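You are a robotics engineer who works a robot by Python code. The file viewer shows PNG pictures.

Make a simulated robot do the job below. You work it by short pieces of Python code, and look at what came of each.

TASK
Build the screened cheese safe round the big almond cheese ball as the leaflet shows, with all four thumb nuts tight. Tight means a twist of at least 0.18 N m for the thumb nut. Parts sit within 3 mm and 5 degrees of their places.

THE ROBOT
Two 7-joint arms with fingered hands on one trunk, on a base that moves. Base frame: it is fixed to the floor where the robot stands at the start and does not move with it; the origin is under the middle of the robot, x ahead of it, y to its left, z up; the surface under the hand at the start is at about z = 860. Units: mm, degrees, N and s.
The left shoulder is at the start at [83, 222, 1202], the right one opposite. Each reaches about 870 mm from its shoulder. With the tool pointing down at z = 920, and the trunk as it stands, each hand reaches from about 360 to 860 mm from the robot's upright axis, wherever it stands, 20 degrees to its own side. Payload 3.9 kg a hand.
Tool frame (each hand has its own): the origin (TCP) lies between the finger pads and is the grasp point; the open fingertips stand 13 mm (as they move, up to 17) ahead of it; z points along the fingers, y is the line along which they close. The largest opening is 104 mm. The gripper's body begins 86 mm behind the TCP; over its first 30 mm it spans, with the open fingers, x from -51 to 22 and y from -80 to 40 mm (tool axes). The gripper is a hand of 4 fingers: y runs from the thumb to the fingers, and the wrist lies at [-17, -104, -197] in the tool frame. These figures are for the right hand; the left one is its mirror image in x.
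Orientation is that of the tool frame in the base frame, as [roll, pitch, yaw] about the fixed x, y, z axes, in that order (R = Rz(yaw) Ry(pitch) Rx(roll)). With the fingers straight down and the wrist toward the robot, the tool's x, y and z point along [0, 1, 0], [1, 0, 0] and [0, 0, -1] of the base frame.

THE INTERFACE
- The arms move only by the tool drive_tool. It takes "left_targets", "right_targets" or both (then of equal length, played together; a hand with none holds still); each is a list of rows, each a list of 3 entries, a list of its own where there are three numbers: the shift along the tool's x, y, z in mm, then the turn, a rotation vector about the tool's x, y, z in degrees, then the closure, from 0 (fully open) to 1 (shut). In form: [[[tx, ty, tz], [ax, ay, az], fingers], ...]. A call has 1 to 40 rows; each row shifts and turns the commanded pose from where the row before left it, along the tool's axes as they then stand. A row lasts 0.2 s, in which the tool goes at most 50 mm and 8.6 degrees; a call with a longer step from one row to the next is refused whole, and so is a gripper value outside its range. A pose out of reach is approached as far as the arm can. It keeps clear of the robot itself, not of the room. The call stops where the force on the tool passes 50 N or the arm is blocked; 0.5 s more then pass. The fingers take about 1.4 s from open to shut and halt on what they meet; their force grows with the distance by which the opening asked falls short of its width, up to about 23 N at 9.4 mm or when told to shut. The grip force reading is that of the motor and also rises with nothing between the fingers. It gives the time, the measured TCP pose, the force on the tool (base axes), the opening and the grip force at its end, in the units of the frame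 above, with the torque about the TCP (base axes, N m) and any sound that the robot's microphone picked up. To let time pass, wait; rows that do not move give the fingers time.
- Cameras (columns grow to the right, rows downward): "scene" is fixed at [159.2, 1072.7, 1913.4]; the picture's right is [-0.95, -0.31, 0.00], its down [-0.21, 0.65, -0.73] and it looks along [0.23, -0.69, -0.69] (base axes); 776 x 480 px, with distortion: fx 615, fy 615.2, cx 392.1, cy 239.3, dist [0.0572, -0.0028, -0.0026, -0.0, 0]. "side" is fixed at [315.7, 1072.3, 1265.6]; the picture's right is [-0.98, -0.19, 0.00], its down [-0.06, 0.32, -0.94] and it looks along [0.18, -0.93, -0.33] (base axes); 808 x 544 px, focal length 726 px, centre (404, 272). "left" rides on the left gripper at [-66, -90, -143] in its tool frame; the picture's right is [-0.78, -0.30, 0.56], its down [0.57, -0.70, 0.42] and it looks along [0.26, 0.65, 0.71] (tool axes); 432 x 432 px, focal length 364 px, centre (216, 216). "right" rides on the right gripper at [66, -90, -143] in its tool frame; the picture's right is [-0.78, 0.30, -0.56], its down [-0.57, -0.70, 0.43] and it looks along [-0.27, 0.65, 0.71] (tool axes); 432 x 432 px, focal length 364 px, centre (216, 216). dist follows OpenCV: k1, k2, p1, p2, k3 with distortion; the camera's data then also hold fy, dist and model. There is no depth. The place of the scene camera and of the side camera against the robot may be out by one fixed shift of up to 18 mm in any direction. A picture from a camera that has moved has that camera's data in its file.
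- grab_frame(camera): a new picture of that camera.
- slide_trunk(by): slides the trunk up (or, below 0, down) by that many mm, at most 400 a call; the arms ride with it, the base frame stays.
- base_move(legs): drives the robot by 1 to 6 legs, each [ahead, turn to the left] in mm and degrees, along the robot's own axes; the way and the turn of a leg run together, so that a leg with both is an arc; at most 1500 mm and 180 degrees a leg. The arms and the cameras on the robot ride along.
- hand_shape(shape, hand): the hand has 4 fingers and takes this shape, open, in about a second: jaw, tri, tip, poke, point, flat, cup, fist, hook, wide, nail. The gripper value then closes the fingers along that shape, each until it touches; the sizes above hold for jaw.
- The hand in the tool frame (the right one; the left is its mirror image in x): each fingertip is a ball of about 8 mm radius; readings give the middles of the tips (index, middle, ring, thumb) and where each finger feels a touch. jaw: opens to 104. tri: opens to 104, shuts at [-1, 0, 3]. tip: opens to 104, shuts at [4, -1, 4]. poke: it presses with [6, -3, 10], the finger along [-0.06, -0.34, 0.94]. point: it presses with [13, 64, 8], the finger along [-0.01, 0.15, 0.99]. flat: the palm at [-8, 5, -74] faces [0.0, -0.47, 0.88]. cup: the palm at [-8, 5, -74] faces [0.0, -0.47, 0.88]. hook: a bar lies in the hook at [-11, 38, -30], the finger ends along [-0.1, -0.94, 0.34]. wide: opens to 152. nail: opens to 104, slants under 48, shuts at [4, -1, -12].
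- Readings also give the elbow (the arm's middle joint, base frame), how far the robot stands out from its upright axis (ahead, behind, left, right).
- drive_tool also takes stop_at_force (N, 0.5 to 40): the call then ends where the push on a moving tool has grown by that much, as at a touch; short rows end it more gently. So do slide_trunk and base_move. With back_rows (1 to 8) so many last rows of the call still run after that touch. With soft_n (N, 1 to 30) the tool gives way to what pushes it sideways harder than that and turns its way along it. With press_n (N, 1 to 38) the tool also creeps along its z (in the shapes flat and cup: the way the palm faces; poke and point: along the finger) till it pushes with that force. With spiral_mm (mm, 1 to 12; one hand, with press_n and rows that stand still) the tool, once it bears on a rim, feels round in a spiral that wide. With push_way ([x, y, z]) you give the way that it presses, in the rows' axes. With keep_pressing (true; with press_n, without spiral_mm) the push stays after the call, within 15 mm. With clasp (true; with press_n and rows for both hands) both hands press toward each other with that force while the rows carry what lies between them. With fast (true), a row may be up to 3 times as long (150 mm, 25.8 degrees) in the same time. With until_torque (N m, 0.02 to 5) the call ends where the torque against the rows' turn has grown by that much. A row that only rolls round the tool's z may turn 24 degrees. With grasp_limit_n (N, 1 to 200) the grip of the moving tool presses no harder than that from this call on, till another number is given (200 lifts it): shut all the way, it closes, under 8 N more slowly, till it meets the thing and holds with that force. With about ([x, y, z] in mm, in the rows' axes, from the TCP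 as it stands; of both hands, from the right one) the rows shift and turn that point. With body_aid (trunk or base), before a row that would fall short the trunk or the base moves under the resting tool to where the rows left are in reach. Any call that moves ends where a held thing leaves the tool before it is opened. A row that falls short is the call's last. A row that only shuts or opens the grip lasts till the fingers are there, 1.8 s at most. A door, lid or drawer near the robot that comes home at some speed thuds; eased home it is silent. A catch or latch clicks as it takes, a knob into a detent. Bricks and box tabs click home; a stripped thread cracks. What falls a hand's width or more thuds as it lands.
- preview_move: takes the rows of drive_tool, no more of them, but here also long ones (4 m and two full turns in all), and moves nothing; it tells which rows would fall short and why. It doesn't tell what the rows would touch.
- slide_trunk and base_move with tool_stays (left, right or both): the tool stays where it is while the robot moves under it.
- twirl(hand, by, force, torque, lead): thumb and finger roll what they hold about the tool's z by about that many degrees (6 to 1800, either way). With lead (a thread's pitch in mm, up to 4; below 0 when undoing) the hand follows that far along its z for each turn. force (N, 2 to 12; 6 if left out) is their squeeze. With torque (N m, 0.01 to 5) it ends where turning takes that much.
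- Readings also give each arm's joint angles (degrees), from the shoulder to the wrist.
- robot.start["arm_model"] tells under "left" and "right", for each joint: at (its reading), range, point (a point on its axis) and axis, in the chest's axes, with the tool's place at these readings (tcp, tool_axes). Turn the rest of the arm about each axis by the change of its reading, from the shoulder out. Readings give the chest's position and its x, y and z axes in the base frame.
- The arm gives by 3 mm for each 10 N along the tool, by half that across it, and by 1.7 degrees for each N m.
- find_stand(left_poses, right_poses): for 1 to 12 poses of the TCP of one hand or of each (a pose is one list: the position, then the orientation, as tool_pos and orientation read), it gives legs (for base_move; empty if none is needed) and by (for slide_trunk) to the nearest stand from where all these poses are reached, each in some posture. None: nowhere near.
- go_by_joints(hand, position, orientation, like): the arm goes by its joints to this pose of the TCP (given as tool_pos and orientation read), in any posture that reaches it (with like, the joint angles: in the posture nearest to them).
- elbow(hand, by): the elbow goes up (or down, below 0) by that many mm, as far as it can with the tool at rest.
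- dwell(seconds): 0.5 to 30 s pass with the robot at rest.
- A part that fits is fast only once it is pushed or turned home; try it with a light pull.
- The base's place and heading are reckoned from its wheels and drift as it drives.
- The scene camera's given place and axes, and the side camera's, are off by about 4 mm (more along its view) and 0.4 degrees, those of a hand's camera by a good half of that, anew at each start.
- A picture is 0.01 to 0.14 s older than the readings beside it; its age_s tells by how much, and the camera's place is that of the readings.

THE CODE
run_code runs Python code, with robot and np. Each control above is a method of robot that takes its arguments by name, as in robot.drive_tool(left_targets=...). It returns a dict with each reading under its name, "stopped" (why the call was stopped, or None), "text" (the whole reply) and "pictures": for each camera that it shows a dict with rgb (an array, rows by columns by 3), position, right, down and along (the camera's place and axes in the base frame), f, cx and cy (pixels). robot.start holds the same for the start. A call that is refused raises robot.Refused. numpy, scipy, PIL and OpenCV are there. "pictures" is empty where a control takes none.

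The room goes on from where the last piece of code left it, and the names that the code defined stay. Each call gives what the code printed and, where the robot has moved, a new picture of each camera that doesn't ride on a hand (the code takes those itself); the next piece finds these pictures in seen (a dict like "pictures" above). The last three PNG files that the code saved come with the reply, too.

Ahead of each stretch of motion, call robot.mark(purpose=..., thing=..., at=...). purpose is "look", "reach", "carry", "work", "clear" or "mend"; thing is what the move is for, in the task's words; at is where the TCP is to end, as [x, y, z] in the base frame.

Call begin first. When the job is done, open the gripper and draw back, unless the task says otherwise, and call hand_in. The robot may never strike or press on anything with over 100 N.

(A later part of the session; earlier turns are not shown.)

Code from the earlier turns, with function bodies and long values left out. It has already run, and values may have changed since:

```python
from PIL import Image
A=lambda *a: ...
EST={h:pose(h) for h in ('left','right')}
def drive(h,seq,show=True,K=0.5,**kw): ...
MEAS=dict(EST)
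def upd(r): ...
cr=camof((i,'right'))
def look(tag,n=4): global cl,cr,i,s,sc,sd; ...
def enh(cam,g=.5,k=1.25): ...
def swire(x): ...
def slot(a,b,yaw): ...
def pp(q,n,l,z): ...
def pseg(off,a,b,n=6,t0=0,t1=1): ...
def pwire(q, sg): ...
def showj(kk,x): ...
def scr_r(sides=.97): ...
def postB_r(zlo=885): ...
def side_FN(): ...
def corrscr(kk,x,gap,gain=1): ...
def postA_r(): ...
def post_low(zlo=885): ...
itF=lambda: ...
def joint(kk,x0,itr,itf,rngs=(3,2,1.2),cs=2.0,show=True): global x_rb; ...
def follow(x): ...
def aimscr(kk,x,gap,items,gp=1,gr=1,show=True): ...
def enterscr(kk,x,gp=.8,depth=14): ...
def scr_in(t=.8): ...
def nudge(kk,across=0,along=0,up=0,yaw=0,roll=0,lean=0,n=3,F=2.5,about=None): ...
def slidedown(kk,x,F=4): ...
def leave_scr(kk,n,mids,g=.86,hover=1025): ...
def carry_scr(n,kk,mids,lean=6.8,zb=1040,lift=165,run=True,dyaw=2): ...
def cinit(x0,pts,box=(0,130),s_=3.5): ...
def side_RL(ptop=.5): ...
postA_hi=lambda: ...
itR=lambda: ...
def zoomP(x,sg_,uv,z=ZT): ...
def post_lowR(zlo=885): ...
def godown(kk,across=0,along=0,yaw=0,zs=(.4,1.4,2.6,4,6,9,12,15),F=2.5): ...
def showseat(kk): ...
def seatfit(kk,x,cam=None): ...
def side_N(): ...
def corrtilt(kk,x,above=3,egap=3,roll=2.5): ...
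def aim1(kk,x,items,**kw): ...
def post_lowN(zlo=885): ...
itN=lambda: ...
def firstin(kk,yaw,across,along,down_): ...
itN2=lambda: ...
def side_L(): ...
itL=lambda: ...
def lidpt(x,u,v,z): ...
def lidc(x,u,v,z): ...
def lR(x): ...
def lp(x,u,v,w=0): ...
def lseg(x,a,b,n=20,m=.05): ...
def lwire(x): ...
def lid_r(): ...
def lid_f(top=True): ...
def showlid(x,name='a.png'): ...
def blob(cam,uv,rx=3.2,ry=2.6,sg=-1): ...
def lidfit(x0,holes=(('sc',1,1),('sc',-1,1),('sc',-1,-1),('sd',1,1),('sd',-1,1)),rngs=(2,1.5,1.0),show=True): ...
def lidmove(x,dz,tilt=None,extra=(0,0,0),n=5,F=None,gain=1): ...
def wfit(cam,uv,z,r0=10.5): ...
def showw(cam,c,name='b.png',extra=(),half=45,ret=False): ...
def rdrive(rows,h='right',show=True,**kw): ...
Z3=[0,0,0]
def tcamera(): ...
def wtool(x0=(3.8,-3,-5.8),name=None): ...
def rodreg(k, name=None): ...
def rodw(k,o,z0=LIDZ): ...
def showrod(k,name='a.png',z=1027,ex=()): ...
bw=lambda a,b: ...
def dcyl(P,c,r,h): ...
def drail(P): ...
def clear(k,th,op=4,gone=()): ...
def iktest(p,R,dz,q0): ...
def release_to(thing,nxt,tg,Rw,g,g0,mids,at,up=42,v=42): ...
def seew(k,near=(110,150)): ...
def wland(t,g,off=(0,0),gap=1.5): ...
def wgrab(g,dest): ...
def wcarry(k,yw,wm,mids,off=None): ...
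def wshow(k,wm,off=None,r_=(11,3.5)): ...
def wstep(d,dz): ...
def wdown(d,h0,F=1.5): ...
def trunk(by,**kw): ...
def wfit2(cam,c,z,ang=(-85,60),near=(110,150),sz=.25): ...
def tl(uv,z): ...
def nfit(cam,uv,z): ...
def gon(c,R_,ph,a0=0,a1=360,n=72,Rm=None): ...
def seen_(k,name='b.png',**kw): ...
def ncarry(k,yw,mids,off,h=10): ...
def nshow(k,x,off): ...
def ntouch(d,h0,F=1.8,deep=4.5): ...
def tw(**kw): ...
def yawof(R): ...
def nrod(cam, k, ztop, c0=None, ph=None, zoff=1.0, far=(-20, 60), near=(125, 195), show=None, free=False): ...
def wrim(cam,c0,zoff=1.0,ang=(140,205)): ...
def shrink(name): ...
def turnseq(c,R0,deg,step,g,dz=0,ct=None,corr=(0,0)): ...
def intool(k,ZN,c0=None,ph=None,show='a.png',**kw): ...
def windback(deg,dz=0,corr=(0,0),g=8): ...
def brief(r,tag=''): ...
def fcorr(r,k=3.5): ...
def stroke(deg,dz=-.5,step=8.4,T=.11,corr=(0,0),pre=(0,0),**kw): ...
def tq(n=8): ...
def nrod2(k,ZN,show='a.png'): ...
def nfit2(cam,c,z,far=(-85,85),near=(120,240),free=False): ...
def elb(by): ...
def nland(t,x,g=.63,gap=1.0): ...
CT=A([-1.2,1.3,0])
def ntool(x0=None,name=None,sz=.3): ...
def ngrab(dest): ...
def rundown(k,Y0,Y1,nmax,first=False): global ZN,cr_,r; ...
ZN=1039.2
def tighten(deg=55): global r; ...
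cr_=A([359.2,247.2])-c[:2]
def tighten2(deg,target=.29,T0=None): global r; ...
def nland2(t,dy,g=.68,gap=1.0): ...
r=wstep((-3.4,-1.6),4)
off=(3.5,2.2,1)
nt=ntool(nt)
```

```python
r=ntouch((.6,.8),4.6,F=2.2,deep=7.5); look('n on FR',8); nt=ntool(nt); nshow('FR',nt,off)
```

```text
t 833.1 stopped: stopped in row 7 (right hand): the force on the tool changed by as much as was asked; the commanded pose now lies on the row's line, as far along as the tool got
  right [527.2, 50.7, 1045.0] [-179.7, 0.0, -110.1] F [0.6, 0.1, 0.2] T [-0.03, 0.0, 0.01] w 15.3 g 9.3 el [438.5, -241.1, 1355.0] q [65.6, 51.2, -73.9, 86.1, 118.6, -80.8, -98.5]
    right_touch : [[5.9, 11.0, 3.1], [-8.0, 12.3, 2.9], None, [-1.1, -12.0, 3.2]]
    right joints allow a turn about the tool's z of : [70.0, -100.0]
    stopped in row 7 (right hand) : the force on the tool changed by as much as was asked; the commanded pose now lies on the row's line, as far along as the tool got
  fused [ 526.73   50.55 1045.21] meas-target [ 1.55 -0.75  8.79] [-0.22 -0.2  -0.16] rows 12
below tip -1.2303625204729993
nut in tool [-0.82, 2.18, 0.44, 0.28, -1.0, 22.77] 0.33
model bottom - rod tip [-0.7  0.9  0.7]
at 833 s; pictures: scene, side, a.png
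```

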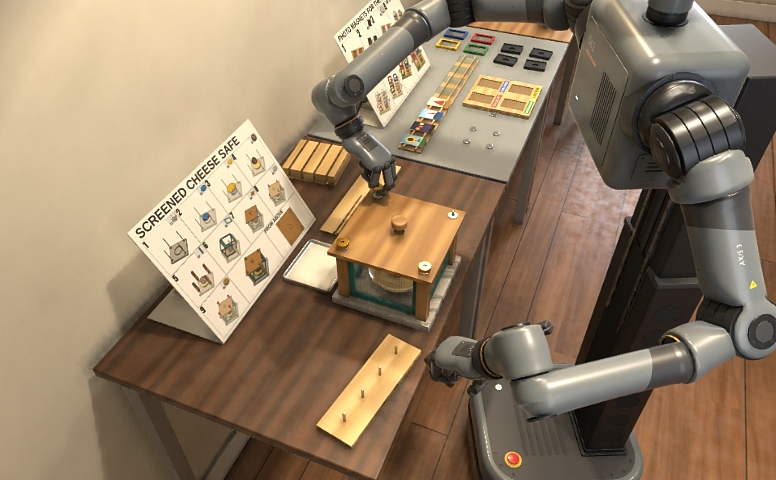

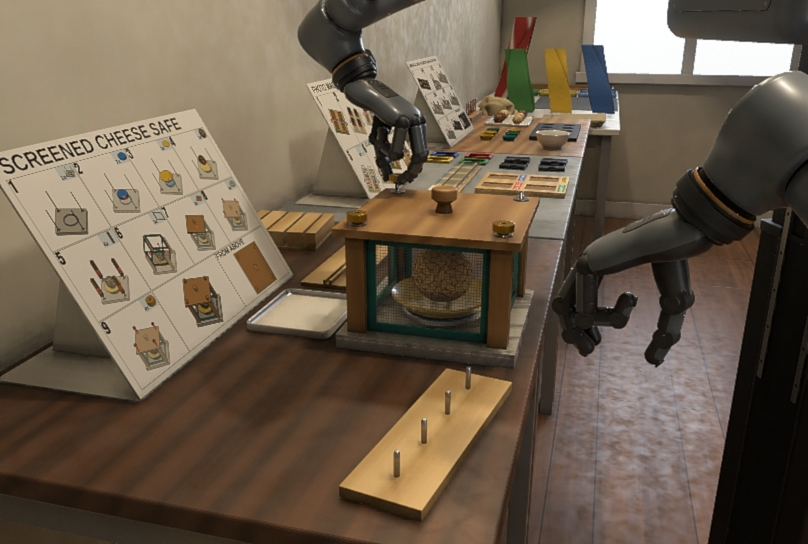

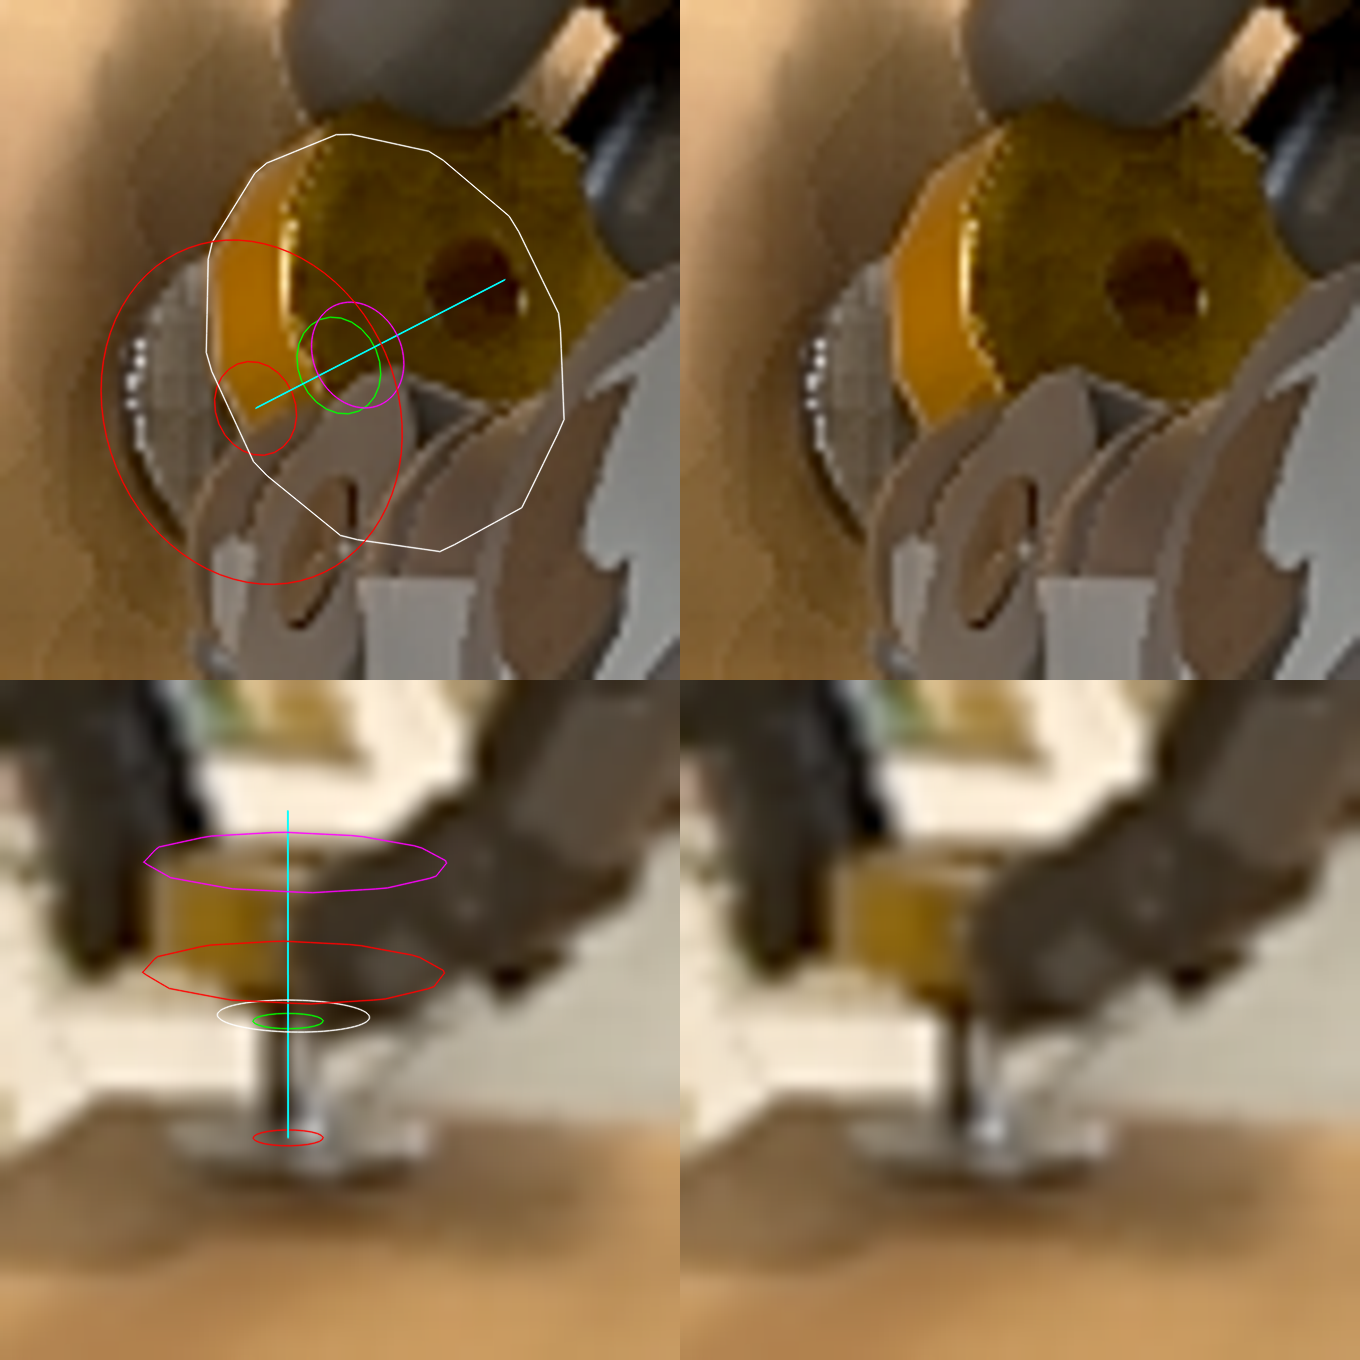

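```python
p0,R0=EST['right']; z0=MEAS['right'][0][2]; d=A([.8,1.0,0])
seq=[(p0+d*a-A([0,0,z]),R0,1) for a,z in [(.3,-.9),(1,-1.0),(1,-.4),(1,.4),(1,1.2),(1,2.1),(1,3),(1,4),(1,5),(1,6),(1,7),(1,8)]]
r=drive('right',seq,K=0,stop_at_force=2.2); print('sank',z0-MEAS['right'][0][2]); look('n on FR2',8); nt=ntool(nt); nshow('FR',nt,off)
```

```text
t 835.7 stopped: stopped in row 10 (right hand): the force on the tool changed by as much as was asked; the commanded pose now lies on the row's line, as far along as the tool got
  right [528.8, 52.6, 1038.6] [-179.8, 0.0, -110.1] F [-0.1, 0.1, 0.1] T [0.02, 0.05, 0.01] w 13.2 g 8.8 el [439.0, -238.0, 1354.5] q [65.2, 50.3, -73.9, 84.8, 118.2, -80.8, -99.1]
    right_touch : [[6.8, 11.4, 3.2], [-8.8, 11.1, 4.1], None, [-0.5, -10.8, 2.0]]
    right joints allow a turn about the tool's z of : [70.0, -100.0]
    stopped in row 10 (right hand) : the force on the tool changed by as much as was asked; the commanded pose now lies on the row's line, as far along as the tool got
  fused [ 528.42   52.23 1038.54] meas-target [0.89 0.68 1.32] [0.03 0.05 0.01] rows 12
sank 6.677919095314792
nut in tool [-1.02, 2.4, 0.45, 4.44, -0.1, 19.83] 0.34
model bottom - rod tip [ 1.7  2.3 -6. ]
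at 836 s; pictures: scene, side, a.png
```

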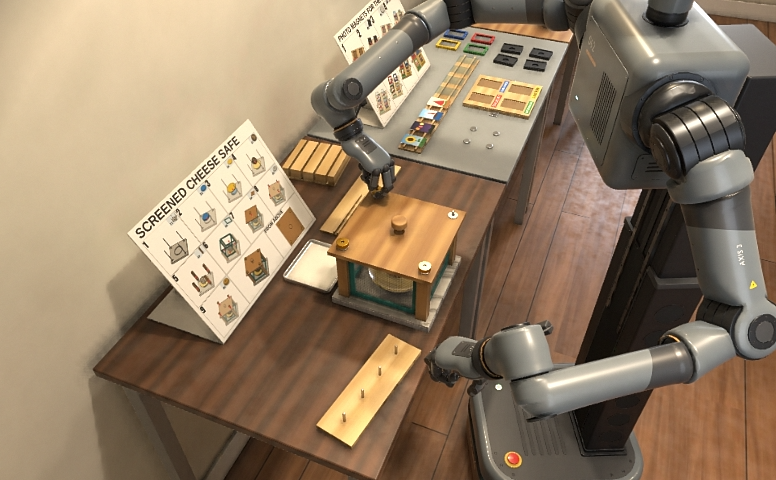

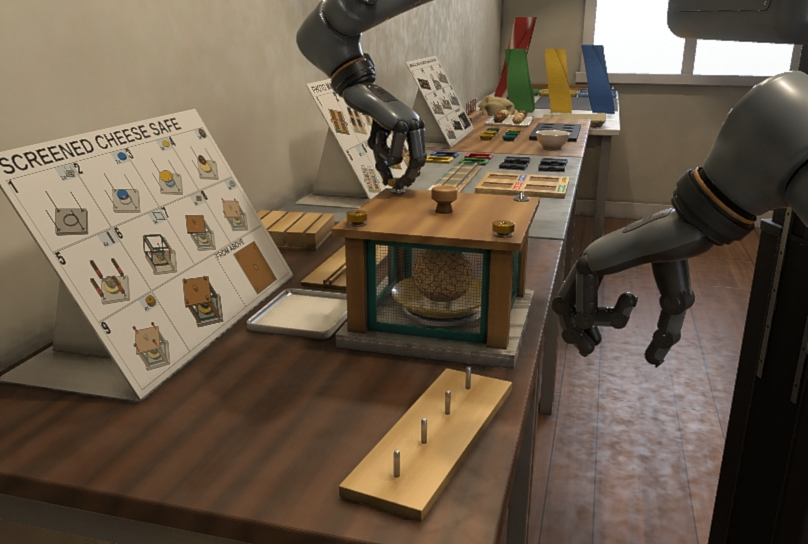

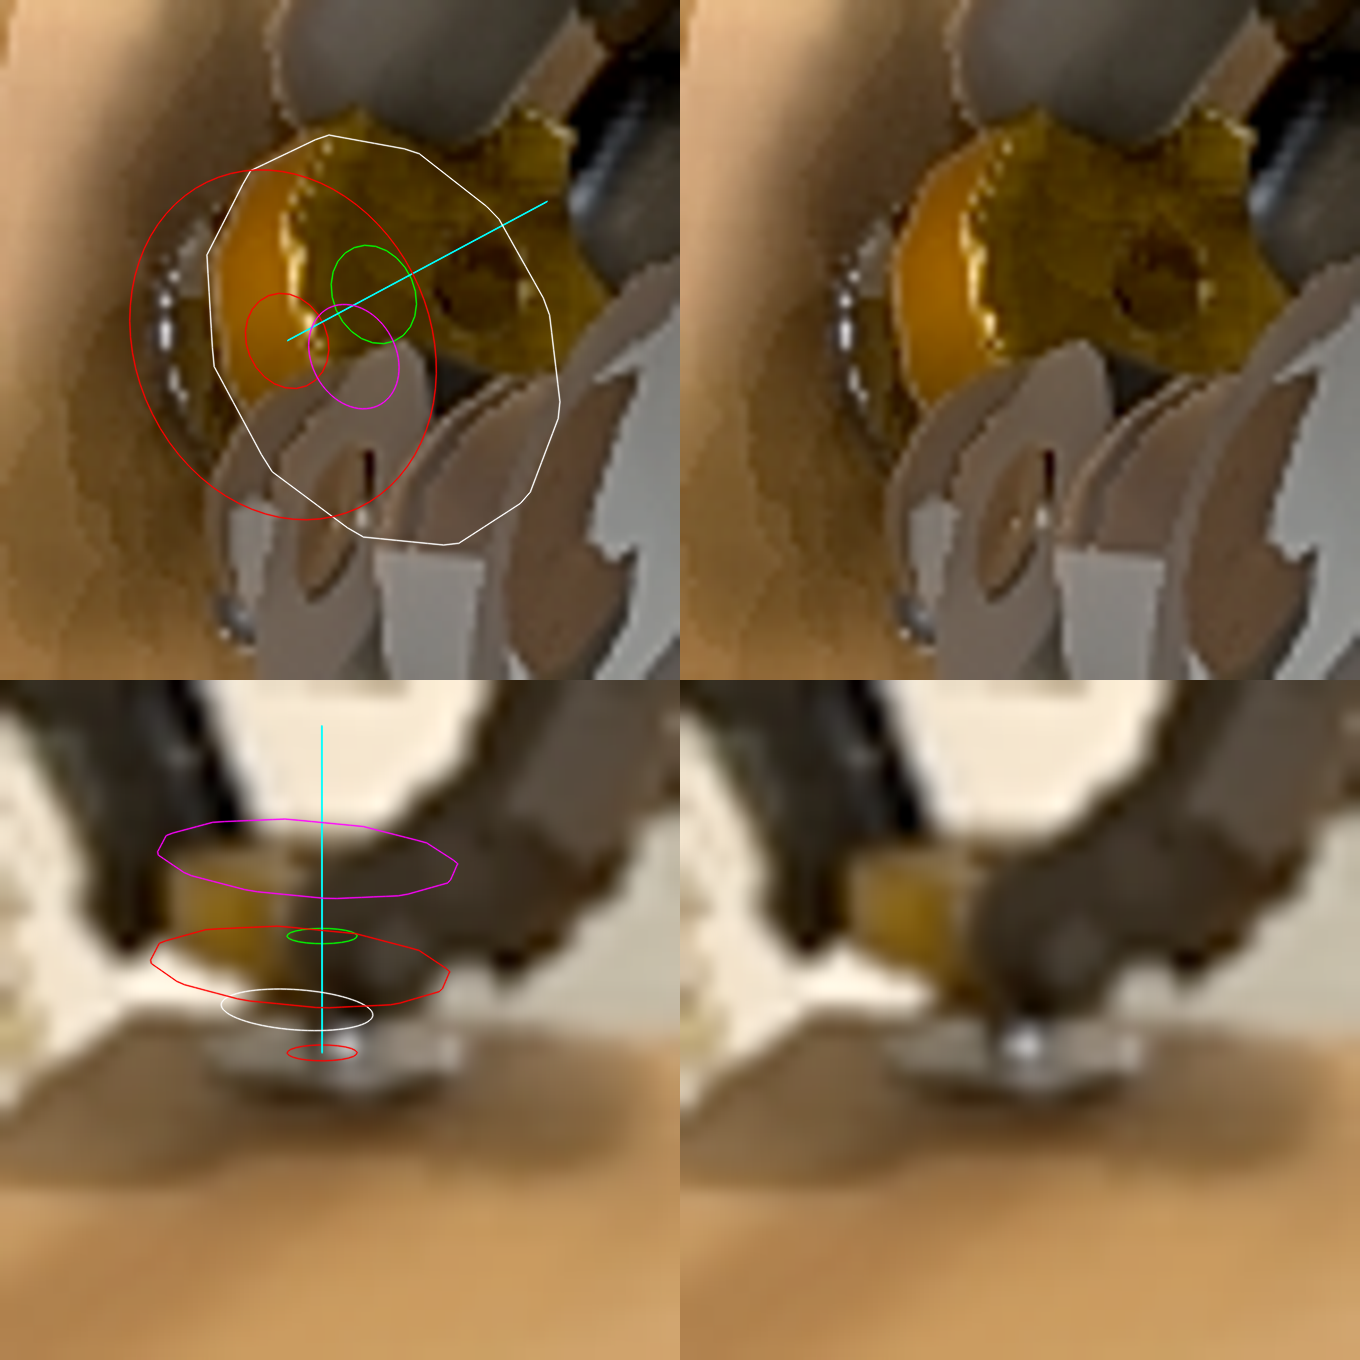

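```python
def rundown(k,Y0,Y1,nmax,first=False):
    global ZN,cr_,r
    for n in range(nmax):
        if not(first and n==0):
            zr=MEAS['right'][0][2]; dz=float(np.clip(max(ZN-1.5,1033.5)-zr,-1.5,.7)); ye=(yawof(EST['right'][1])+90)%360-90
            r=windback(Y0-ye,dz=dz,corr=cr_); brief(r,'grip')
            if r['stopped'] or not 13<r['right_gripper_width']<24 or np.linalg.norm(r['right_force'])>6: return 'grip?'
        y0=(yawof(EST['right'][1])+90)%360-90; kw=dict(step=12.5,fast=True) if ZN>1035.9 else {}
        r=stroke(y0-Y1,dz=-.5 if MEAS['right'][0][2]>1034.3 else 0,pre=fcorr(r),**kw); brief(r,'turn')
        ZN-=(y0-((yawof(MEAS['right'][1])+90)%360-90)-6)/360; cr_=fcorr(r)*.5; print('    ZN',round(ZN,2),'elbow',r['right_elbow'],'q',r['right_joint angles'])
        if r['stopped']: return r['stopped']
robot.mark(purpose='work',thing='thumb nut',at=[528,53,1034])
ZN=1039.2; cr_=A([0.,0.])
why=rundown('FR',165,-10,2,first=True); print(why); look('FR run',6); x=nrod2('FR',ZN,'a.png')
```

```text
turn t 839.5 stop None yaw -10.1 z 1039.4 F [2.7, 0.4, -0.7] T [-0.02, -0.03, 0.01] w 13.0 g 8.9 [[5.9, 11.1, 3.1], [-9.1, 10.7, 5.0], None, [-1.3, -10.6, 2.0]] {}
    ZN 1038.74 elbow [376.9, -291.4, 1251.7] q [38.1, 49.8, -68.1, 119.7, 17.2, -93.9, 106.0]
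grip t 845.6 stop None yaw 164.8 z 1038.1 F [-0.2, -0.7, 0.5] T [-0.02, 0.02, 0.01] w 22.5 g 5.1 [[4.3, 13.4, 3.7], [-7.0, 13.8, 4.4], None, [-0.4, -9.0, 2.8]] {}
turn t 849.7 stop None yaw -9.9 z 1038.5 F [-0.2, 0.6, 2.3] T [-0.04, -0.02, 0.01] w 19.1 g 6.4 [[4.3, 13.5, 4.5], [-6.4, 13.0, 4.3], None, [0.5, -10.9, 2.5]] {}
    ZN 1038.28 elbow [388.4, -293.1, 1268.6] q [41.9, 51.5, -72.2, 119.9, 19.2, -92.6, 109.1]
None
  nut [527.79, 54.77, 1.4] 0.41 in tool [-0.8  2.7  1.3] yaw -9.9
at 850 s; pictures: scene, side, a.png
```

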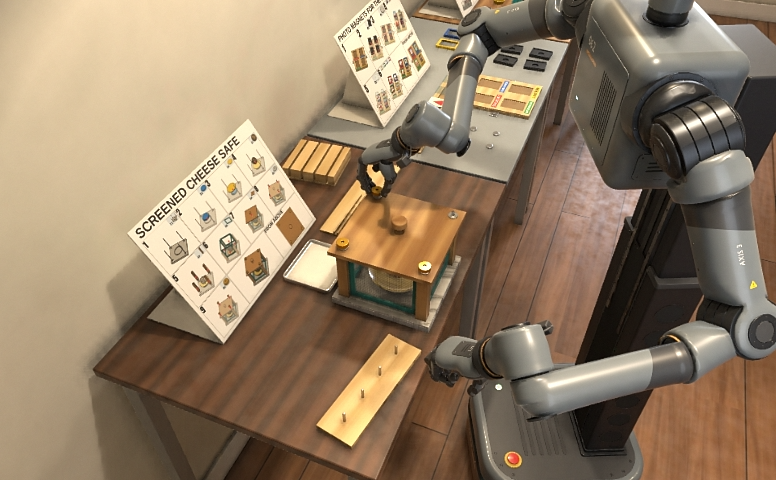

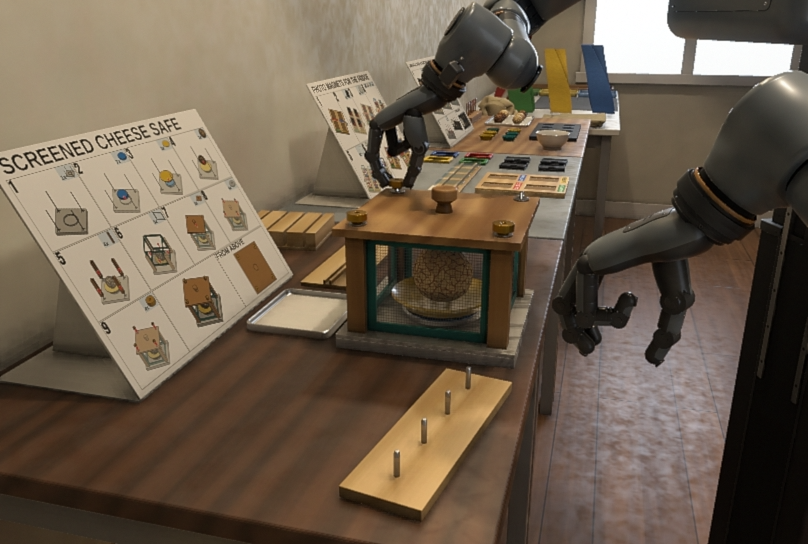

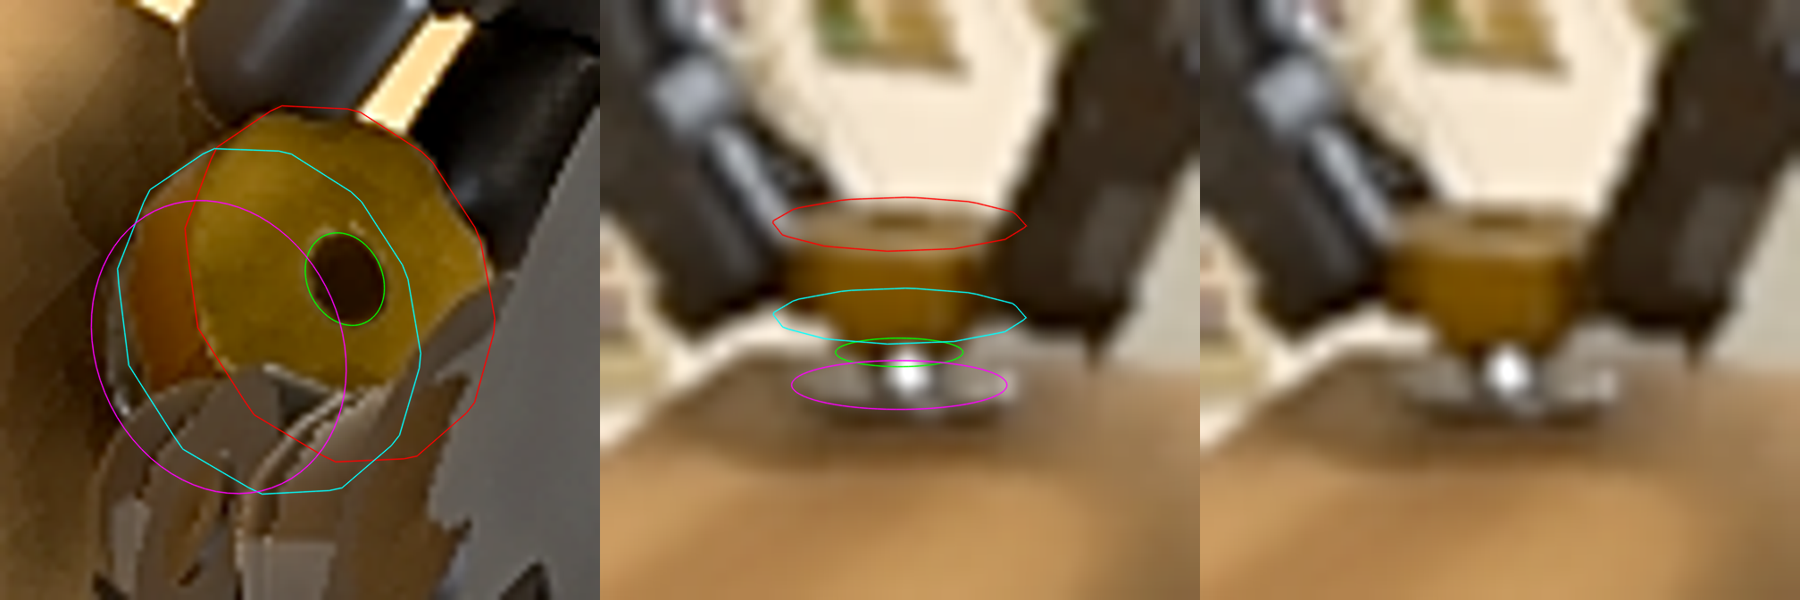

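```python
why=rundown('FR',168,-15,4); print(why); look('FR run',6); x=nrod2('FR',ZN,'a.png')
```

```text
grip t 855.7 stop None yaw 168.0 z 1037.1 F [-0.3, 0.6, 1.0] T [-0.02, 0.06, -0.04] w 20.4 g 7.8 [[6.0, 12.7, 4.4], [-6.2, 11.6, 4.1], None, [1.2, -10.1, 2.1]] {}
turn t 859.5 stop None yaw -14.8 z 1037.2 F [-1.3, -3.0, 1.5] T [-0.01, -0.02, 0.02] w 19.6 g 7.8 [[7.0, 12.5, 3.9], [-7.9, 11.6, 3.1], None, [1.1, -11.3, 1.9]] {}
    ZN 1037.78 elbow [390.1, -284.0, 1268.7] q [42.6, 50.3, -72.2, 119.1, 21.0, -95.5, 113.3]
grip t 865.4 stop None yaw 168.1 z 1036.3 F [-1.2, 0.1, -0.4] T [-0.01, 0.01, -0.02] w 19.6 g 5.7 [[5.7, 13.2, 4.1], [-7.0, 11.7, 2.9], None, [1.1, -11.0, 2.6]] {}
turn t 869.1 stop None yaw -14.9 z 1035.9 F [-2.4, -2.1, 0.6] T [-0.02, 0.01, 0.01] w 19.1 g 8.1 [[6.9, 11.5, 4.3], [-8.4, 10.2, 3.2], None, [2.3, -11.3, 4.0]] {}
    ZN 1037.29 elbow [391.1, -280.7, 1270.8] q [43.5, 50.7, -73.5, 119.0, 21.1, -95.0, 114.3]
grip t 874.7 stop None yaw 168.0 z 1036.4 F [-0.3, 0.2, -0.2] T [0.01, 0.01, 0.0] w 17.9 g 5.5 [[6.0, 12.2, 4.0], [-8.4, 11.7, 4.3], None, [0.9, -10.7, 2.5]] {}
turn t 878.5 stop None yaw -14.8 z 1036.2 F [-2.0, -2.5, -0.4] T [-0.03, -0.02, 0.02] w 17.9 g 7.4 [[7.3, 10.9, 4.1], [-7.2, 10.8, 4.3], None, [0.6, -11.7, 3.4]] {}
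    ZN 1036.8 elbow [396.8, -283.4, 1276.0] q [44.8, 51.1, -74.5, 119.1, 22.2, -94.8, 114.9]
grip t 884.3 stop None yaw 168.0 z 1035.5 F [-1.4, 0.9, 0.4] T [-0.03, 0.0, 0.02] w 18.8 g 5.4 [[7.1, 13.0, 3.6], [-9.0, 12.4, 3.8], None, [1.1, -10.3, 2.7]] {}
turn t 888.3 stop None yaw -14.6 z 1035.1 F [-0.6, -2.5, -0.9] T [-0.03, -0.01, 0.03] w 18.6 g 8.5 [[6.5, 12.4, 4.1], [-7.8, 11.2, 4.2], None, [0.9, -10.9, 3.1]] {}
    ZN 1036.31 elbow [393.8, -282.6, 1276.6] q [44.3, 51.1, -74.6, 119.2, 21.5, -94.4, 114.9]
None
  nut [524.86, 52.64, 30.64] 0.33 in tool [-1.8  0.9 -0.3] yaw -14.6
at 888 s; pictures: scene, side, a.png
```

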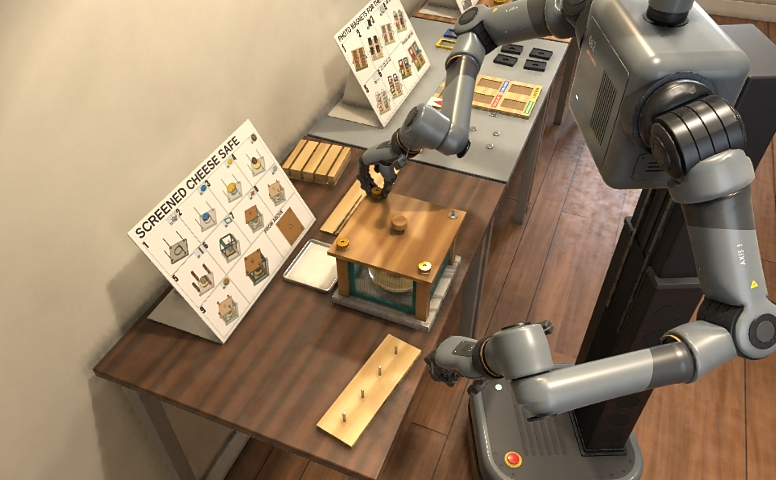

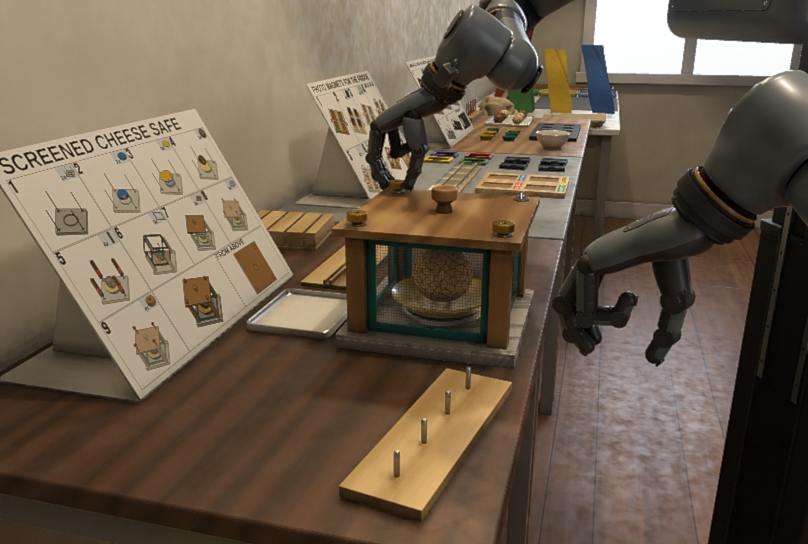

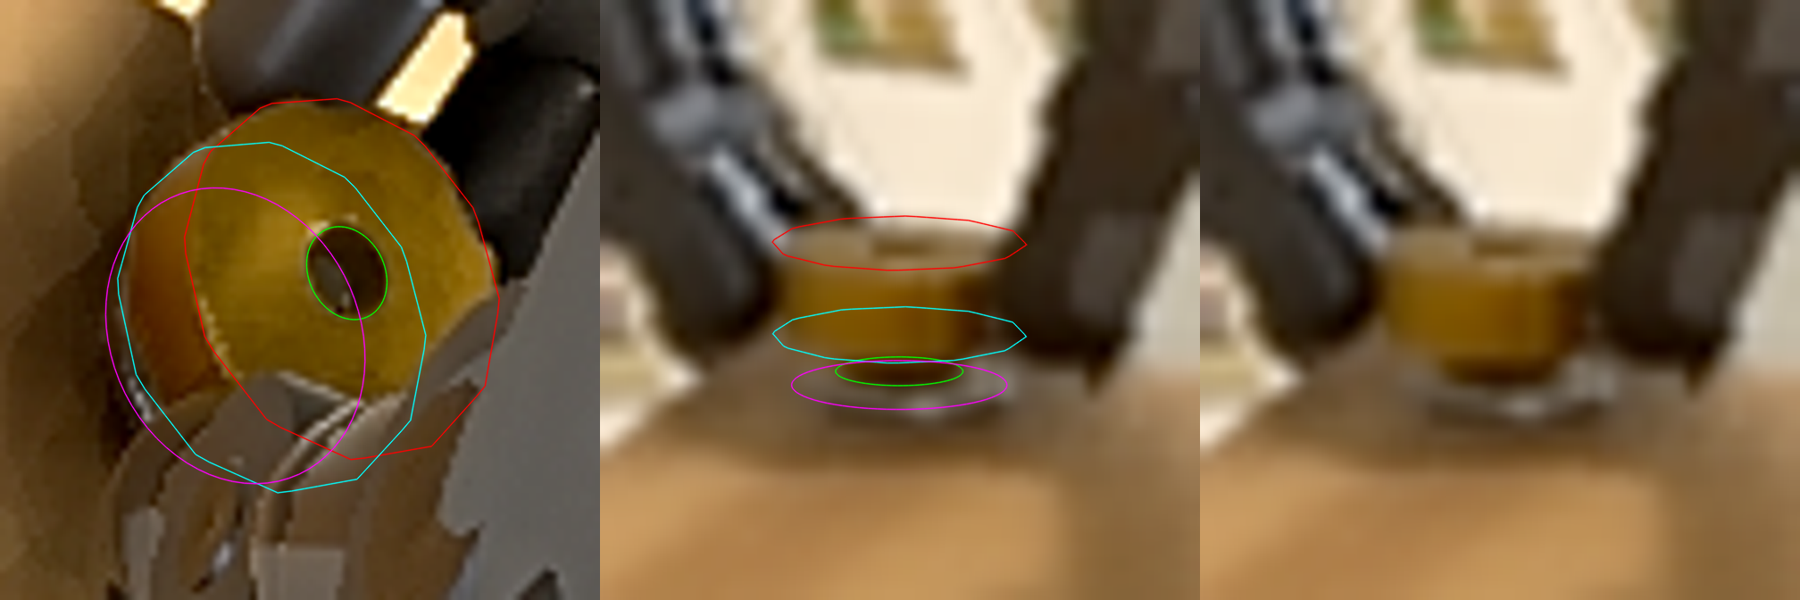

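```python
why=rundown('FR',168,-15,5); print(why); look('FR run',6); x=nrod2('FR',max(ZN,1034.9),'a.png')
```

```text
grip t 894.0 stop None yaw 168.0 z 1035.5 F [-0.3, 1.9, 0.3] T [0.05, 0.0, 0.0] w 19.9 g 5.6 [[6.5, 13.6, 3.9], [-8.3, 11.9, 3.9], None, [0.9, -10.7, 3.3]] {}
turn t 897.9 stop None yaw -14.6 z 1035.3 F [-2.0, -3.5, 0.3] T [-0.02, 0.01, 0.05] w 18.1 g 8.3 [[6.4, 11.9, 3.9], [-7.9, 10.4, 4.0], None, [0.9, -11.7, 3.4]] {}
    ZN 1035.82 elbow [389.8, -281.4, 1262.5] q [42.2, 49.2, -72.4, 118.3, 19.4, -96.5, 112.6]
grip t 904.5 stop None yaw 168.4 z 1032.9 F [-0.4, 0.4, 0.0] T [-0.02, 0.01, 0.02] w 19.3 g 5.6 [[7.1, 12.7, 3.8], [-7.0, 10.4, 3.9], None, [0.0, -10.1, 3.4]] {}
turn t 909.6 stop None yaw -14.6 z 1033.1 F [-0.7, -4.1, 0.7] T [-0.02, 0.03, 0.02] w 19.7 g 8.2 [[6.8, 11.8, 2.7], [-8.5, 11.1, 4.1], None, [0.5, -10.9, 3.3]] {}
    ZN 1035.33 elbow [389.4, -281.4, 1264.0] q [42.3, 49.3, -73.0, 118.3, 19.2, -96.4, 113.1]
grip t 915.6 stop None yaw 168.0 z 1034.9 F [-1.2, 0.1, -0.6] T [0.0, 0.0, -0.01] w 17.8 g 5.2 [[6.8, 12.0, 3.9], [-6.9, 9.4, 3.9], None, [1.3, -11.7, 3.5]] {}
turn t 920.9 stop stopped in row 17 (right hand): the torque grew by the amount asked; the commanded pose is now the measured one yaw 47.0 z 1034.7 F [-0.7, 0.4, 0.4] T [0.04, 0.03, 0.07] w 17.5 g 8.1 [[3.4, 10.8, 3.4], [-7.2, 11.6, 4.6], None, [0.4, -11.3, 3.4]] {}
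    ZN 1035.01 elbow [379.6, -353.1, 1342.8] q [46.5, 70.7, -79.2, 123.7, 25.3, -44.1, 62.7]
stopped in row 17 (right hand): the torque grew by the amount asked; the commanded pose is now the measured one
  nut [526.46, 55.8, 31.47] 0.37 in tool [-1.5  1.7  0.8] yaw 47.0
at 921 s; pictures: scene, side, a.png
```

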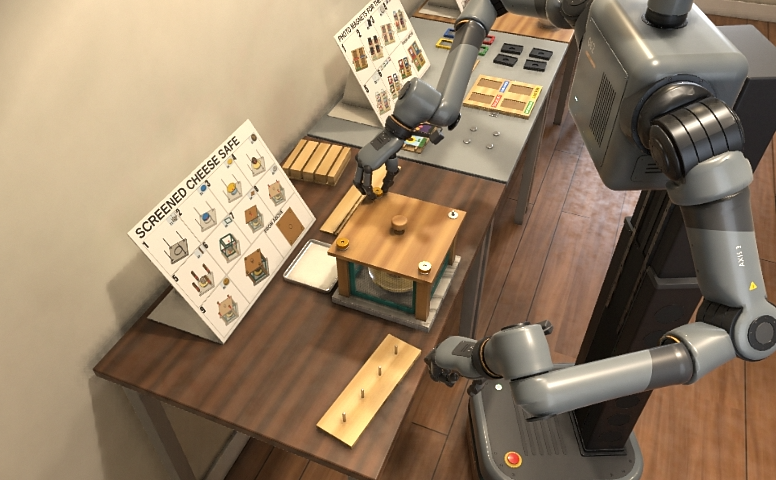

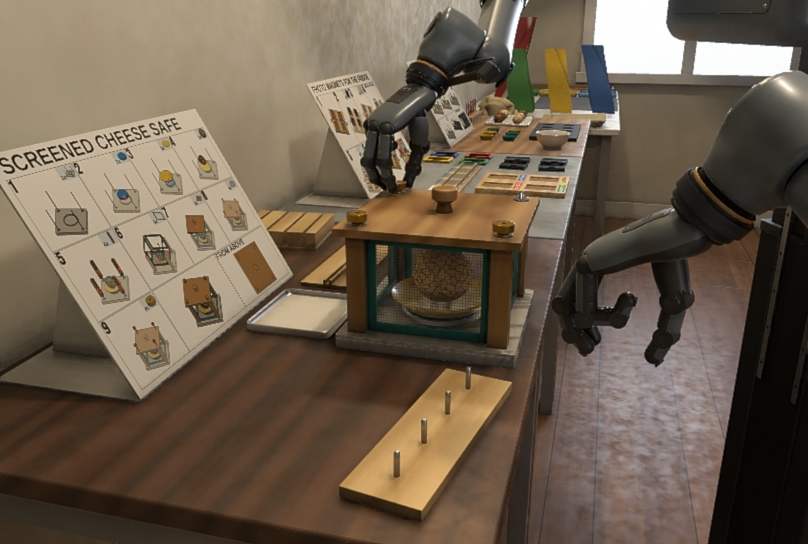

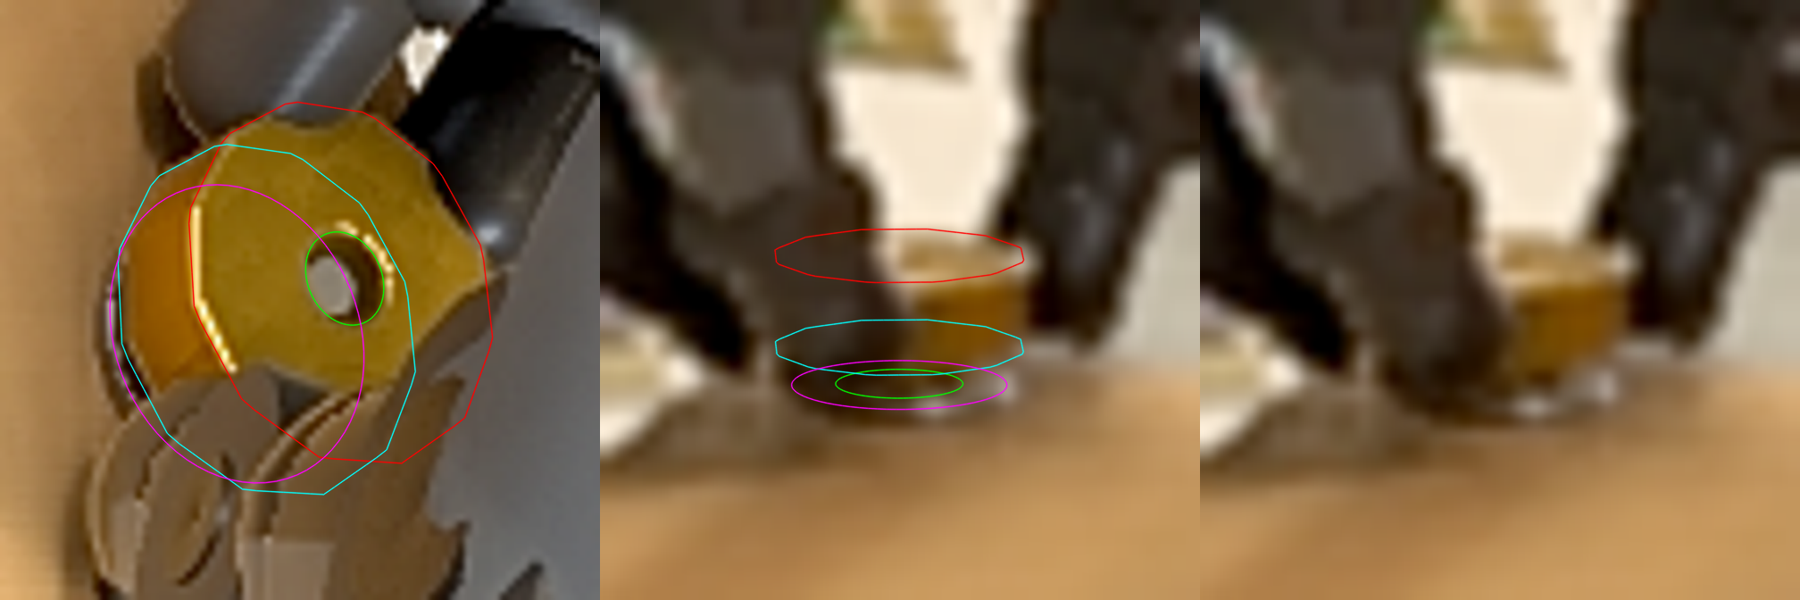

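```python
def tighten3(deg,target=.27,dz=-1.2):
    global r
    r=rdrive([[Z3,Z3,1]]*3,grasp_limit_n=21,show=False); brief(r,'firm'); T0=r['right_torque'][2]; p0,R0=EST['right']; c=p0+R0.apply(CT)
    r=drive('right',turnseq(c,R0,deg,4,1,dz=dz),K=0,stop_at_force=12,until_torque=float(np.clip(target-T0,.08,.30)),show=False); brief(r,'tighten')
    r2=robot.dwell(seconds=0.5); upd(r2); print('rest',r2['right_torque'],r2['right_force'],r2['right_touch'],[l for l in r2['text'].split('\n') if 'sound' in l.lower()]); return r2
r2=tighten3(63,.275); look('FR tight',6); x=nrod2('FR',1034.9,'a.png')
```

```text
firm t 922.0 stop None yaw 47.0 z 1034.8 F [-1.1, -0.2, 0.8] T [0.01, 0.01, 0.09] w 14.7 g 20.5 [[5.1, 10.9, 4.1], [-7.8, 11.5, 2.8], None, [0.2, -11.0, 1.4]] {}
tighten t 926.1 stop stopped in row 12 (right hand): the torque grew by the amount asked; the commanded pose is now the measured one yaw 8.0 z 1034.1 F [0.2, -0.1, 0.2] T [0.0, -0.04, 0.18] w 14.2 g 21.0 [[4.0, 10.7, 3.5], [-8.3, 12.0, 2.5], None, [1.0, -11.6, 2.3]] {}
rest [0.02, -0.03, 0.2] [0.8, 0.4, 0.5] [[4.5, 10.5, 3.8], [-8.4, 12.2, 3.3], None, [0.7, -12.0, 2.6]] []
  nut [527.21, 54.42, -5.3] 0.42 in tool [-2.3  0.5  0.3] yaw 8.0
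at 927 s; pictures: scene, side, a.png
```

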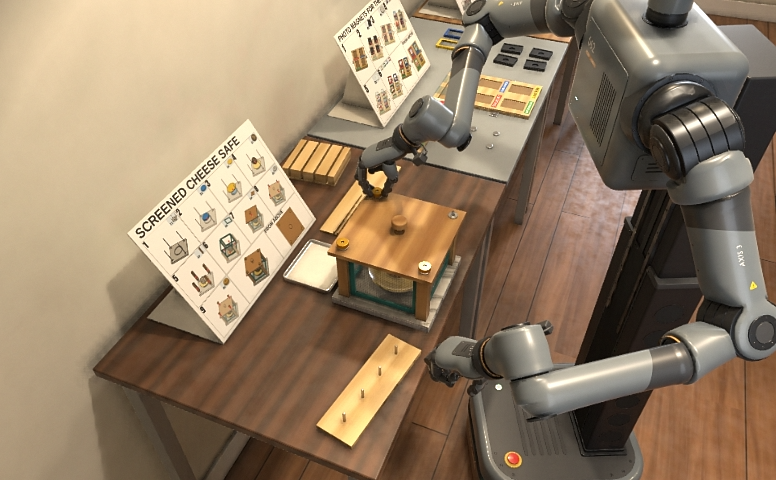

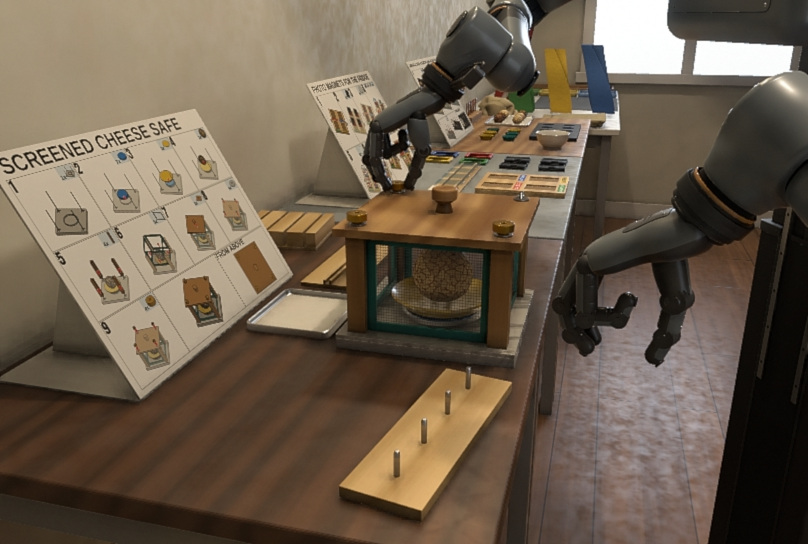

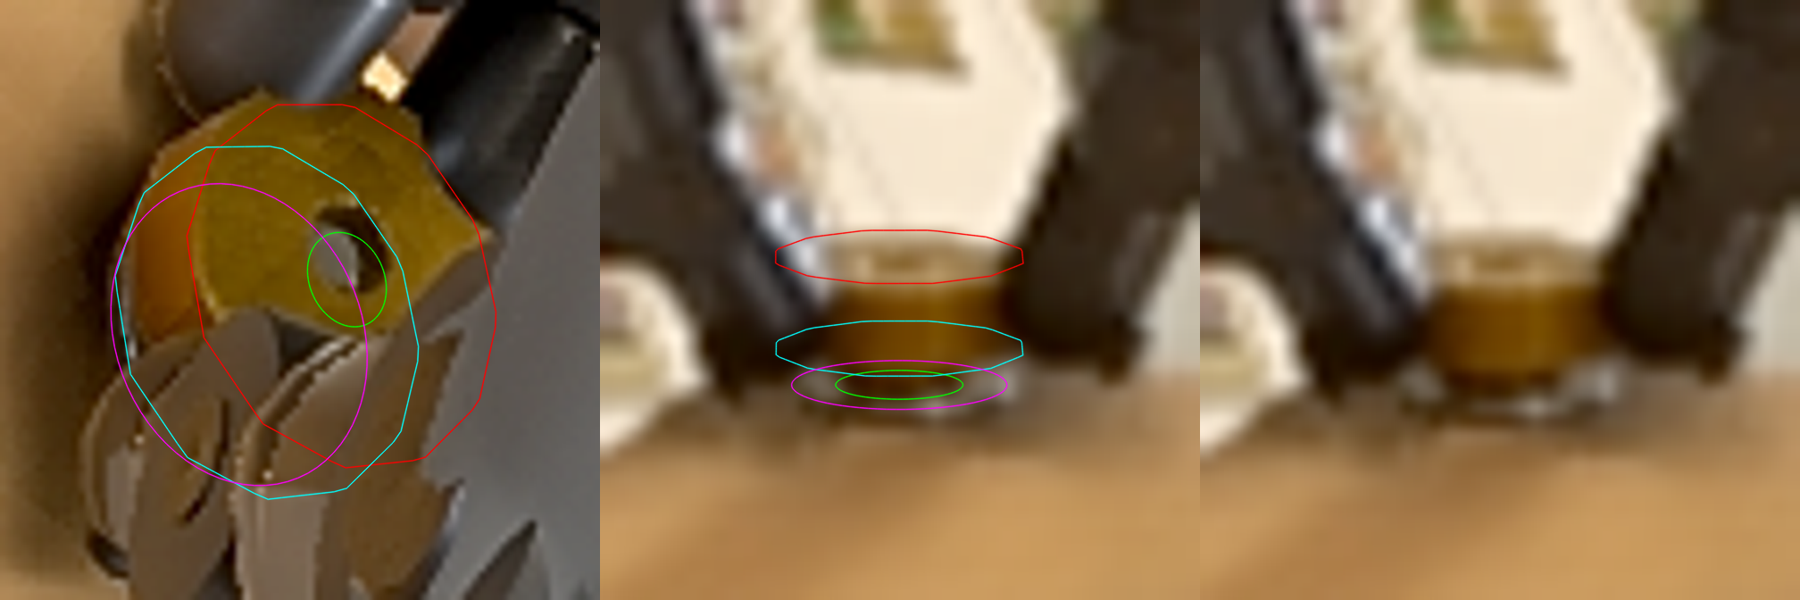

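```python
p0,R0=EST['right']; c=p0+R0.apply(CT)
r=drive('right',turnseq(c,R0,22,3,1,dz=-.6),K=0,stop_at_force=12,until_torque=.13,show=False); brief(r,'tighten')
r2=robot.dwell(seconds=0.5); upd(r2); print('rest',r2['right_torque'],r2['right_force'],r2['right_touch'],r2['right_joint angles']); look('FR tight2',6); x=nrod2('FR',1034.9,'a.png')
```

```text
tighten t 929.4 stop None yaw -13.9 z 1034.0 F [4.0, 7.7, -0.2] T [-0.02, -0.03, 0.13] w 14.7 g 21.2 [[3.3, 9.7, 2.8], [-10.5, 12.3, 3.6], None, [-1.0, -9.8, 1.5]] {}
rest [0.04, -0.04, 0.13] [3.7, 9.7, 0.1] [[3.0, 9.2, 2.7], [-8.8, 13.1, 4.4], None, [-0.5, -8.8, 2.4]] [41.6, 48.3, -71.5, 118.0, 18.5, -96.9, 111.4]
  nut [529.82, 62.65, 15.76] 0.46 in tool [0.7 2.6 0.1] yaw -13.9
at 930 s; pictures: scene, side, a.png
```

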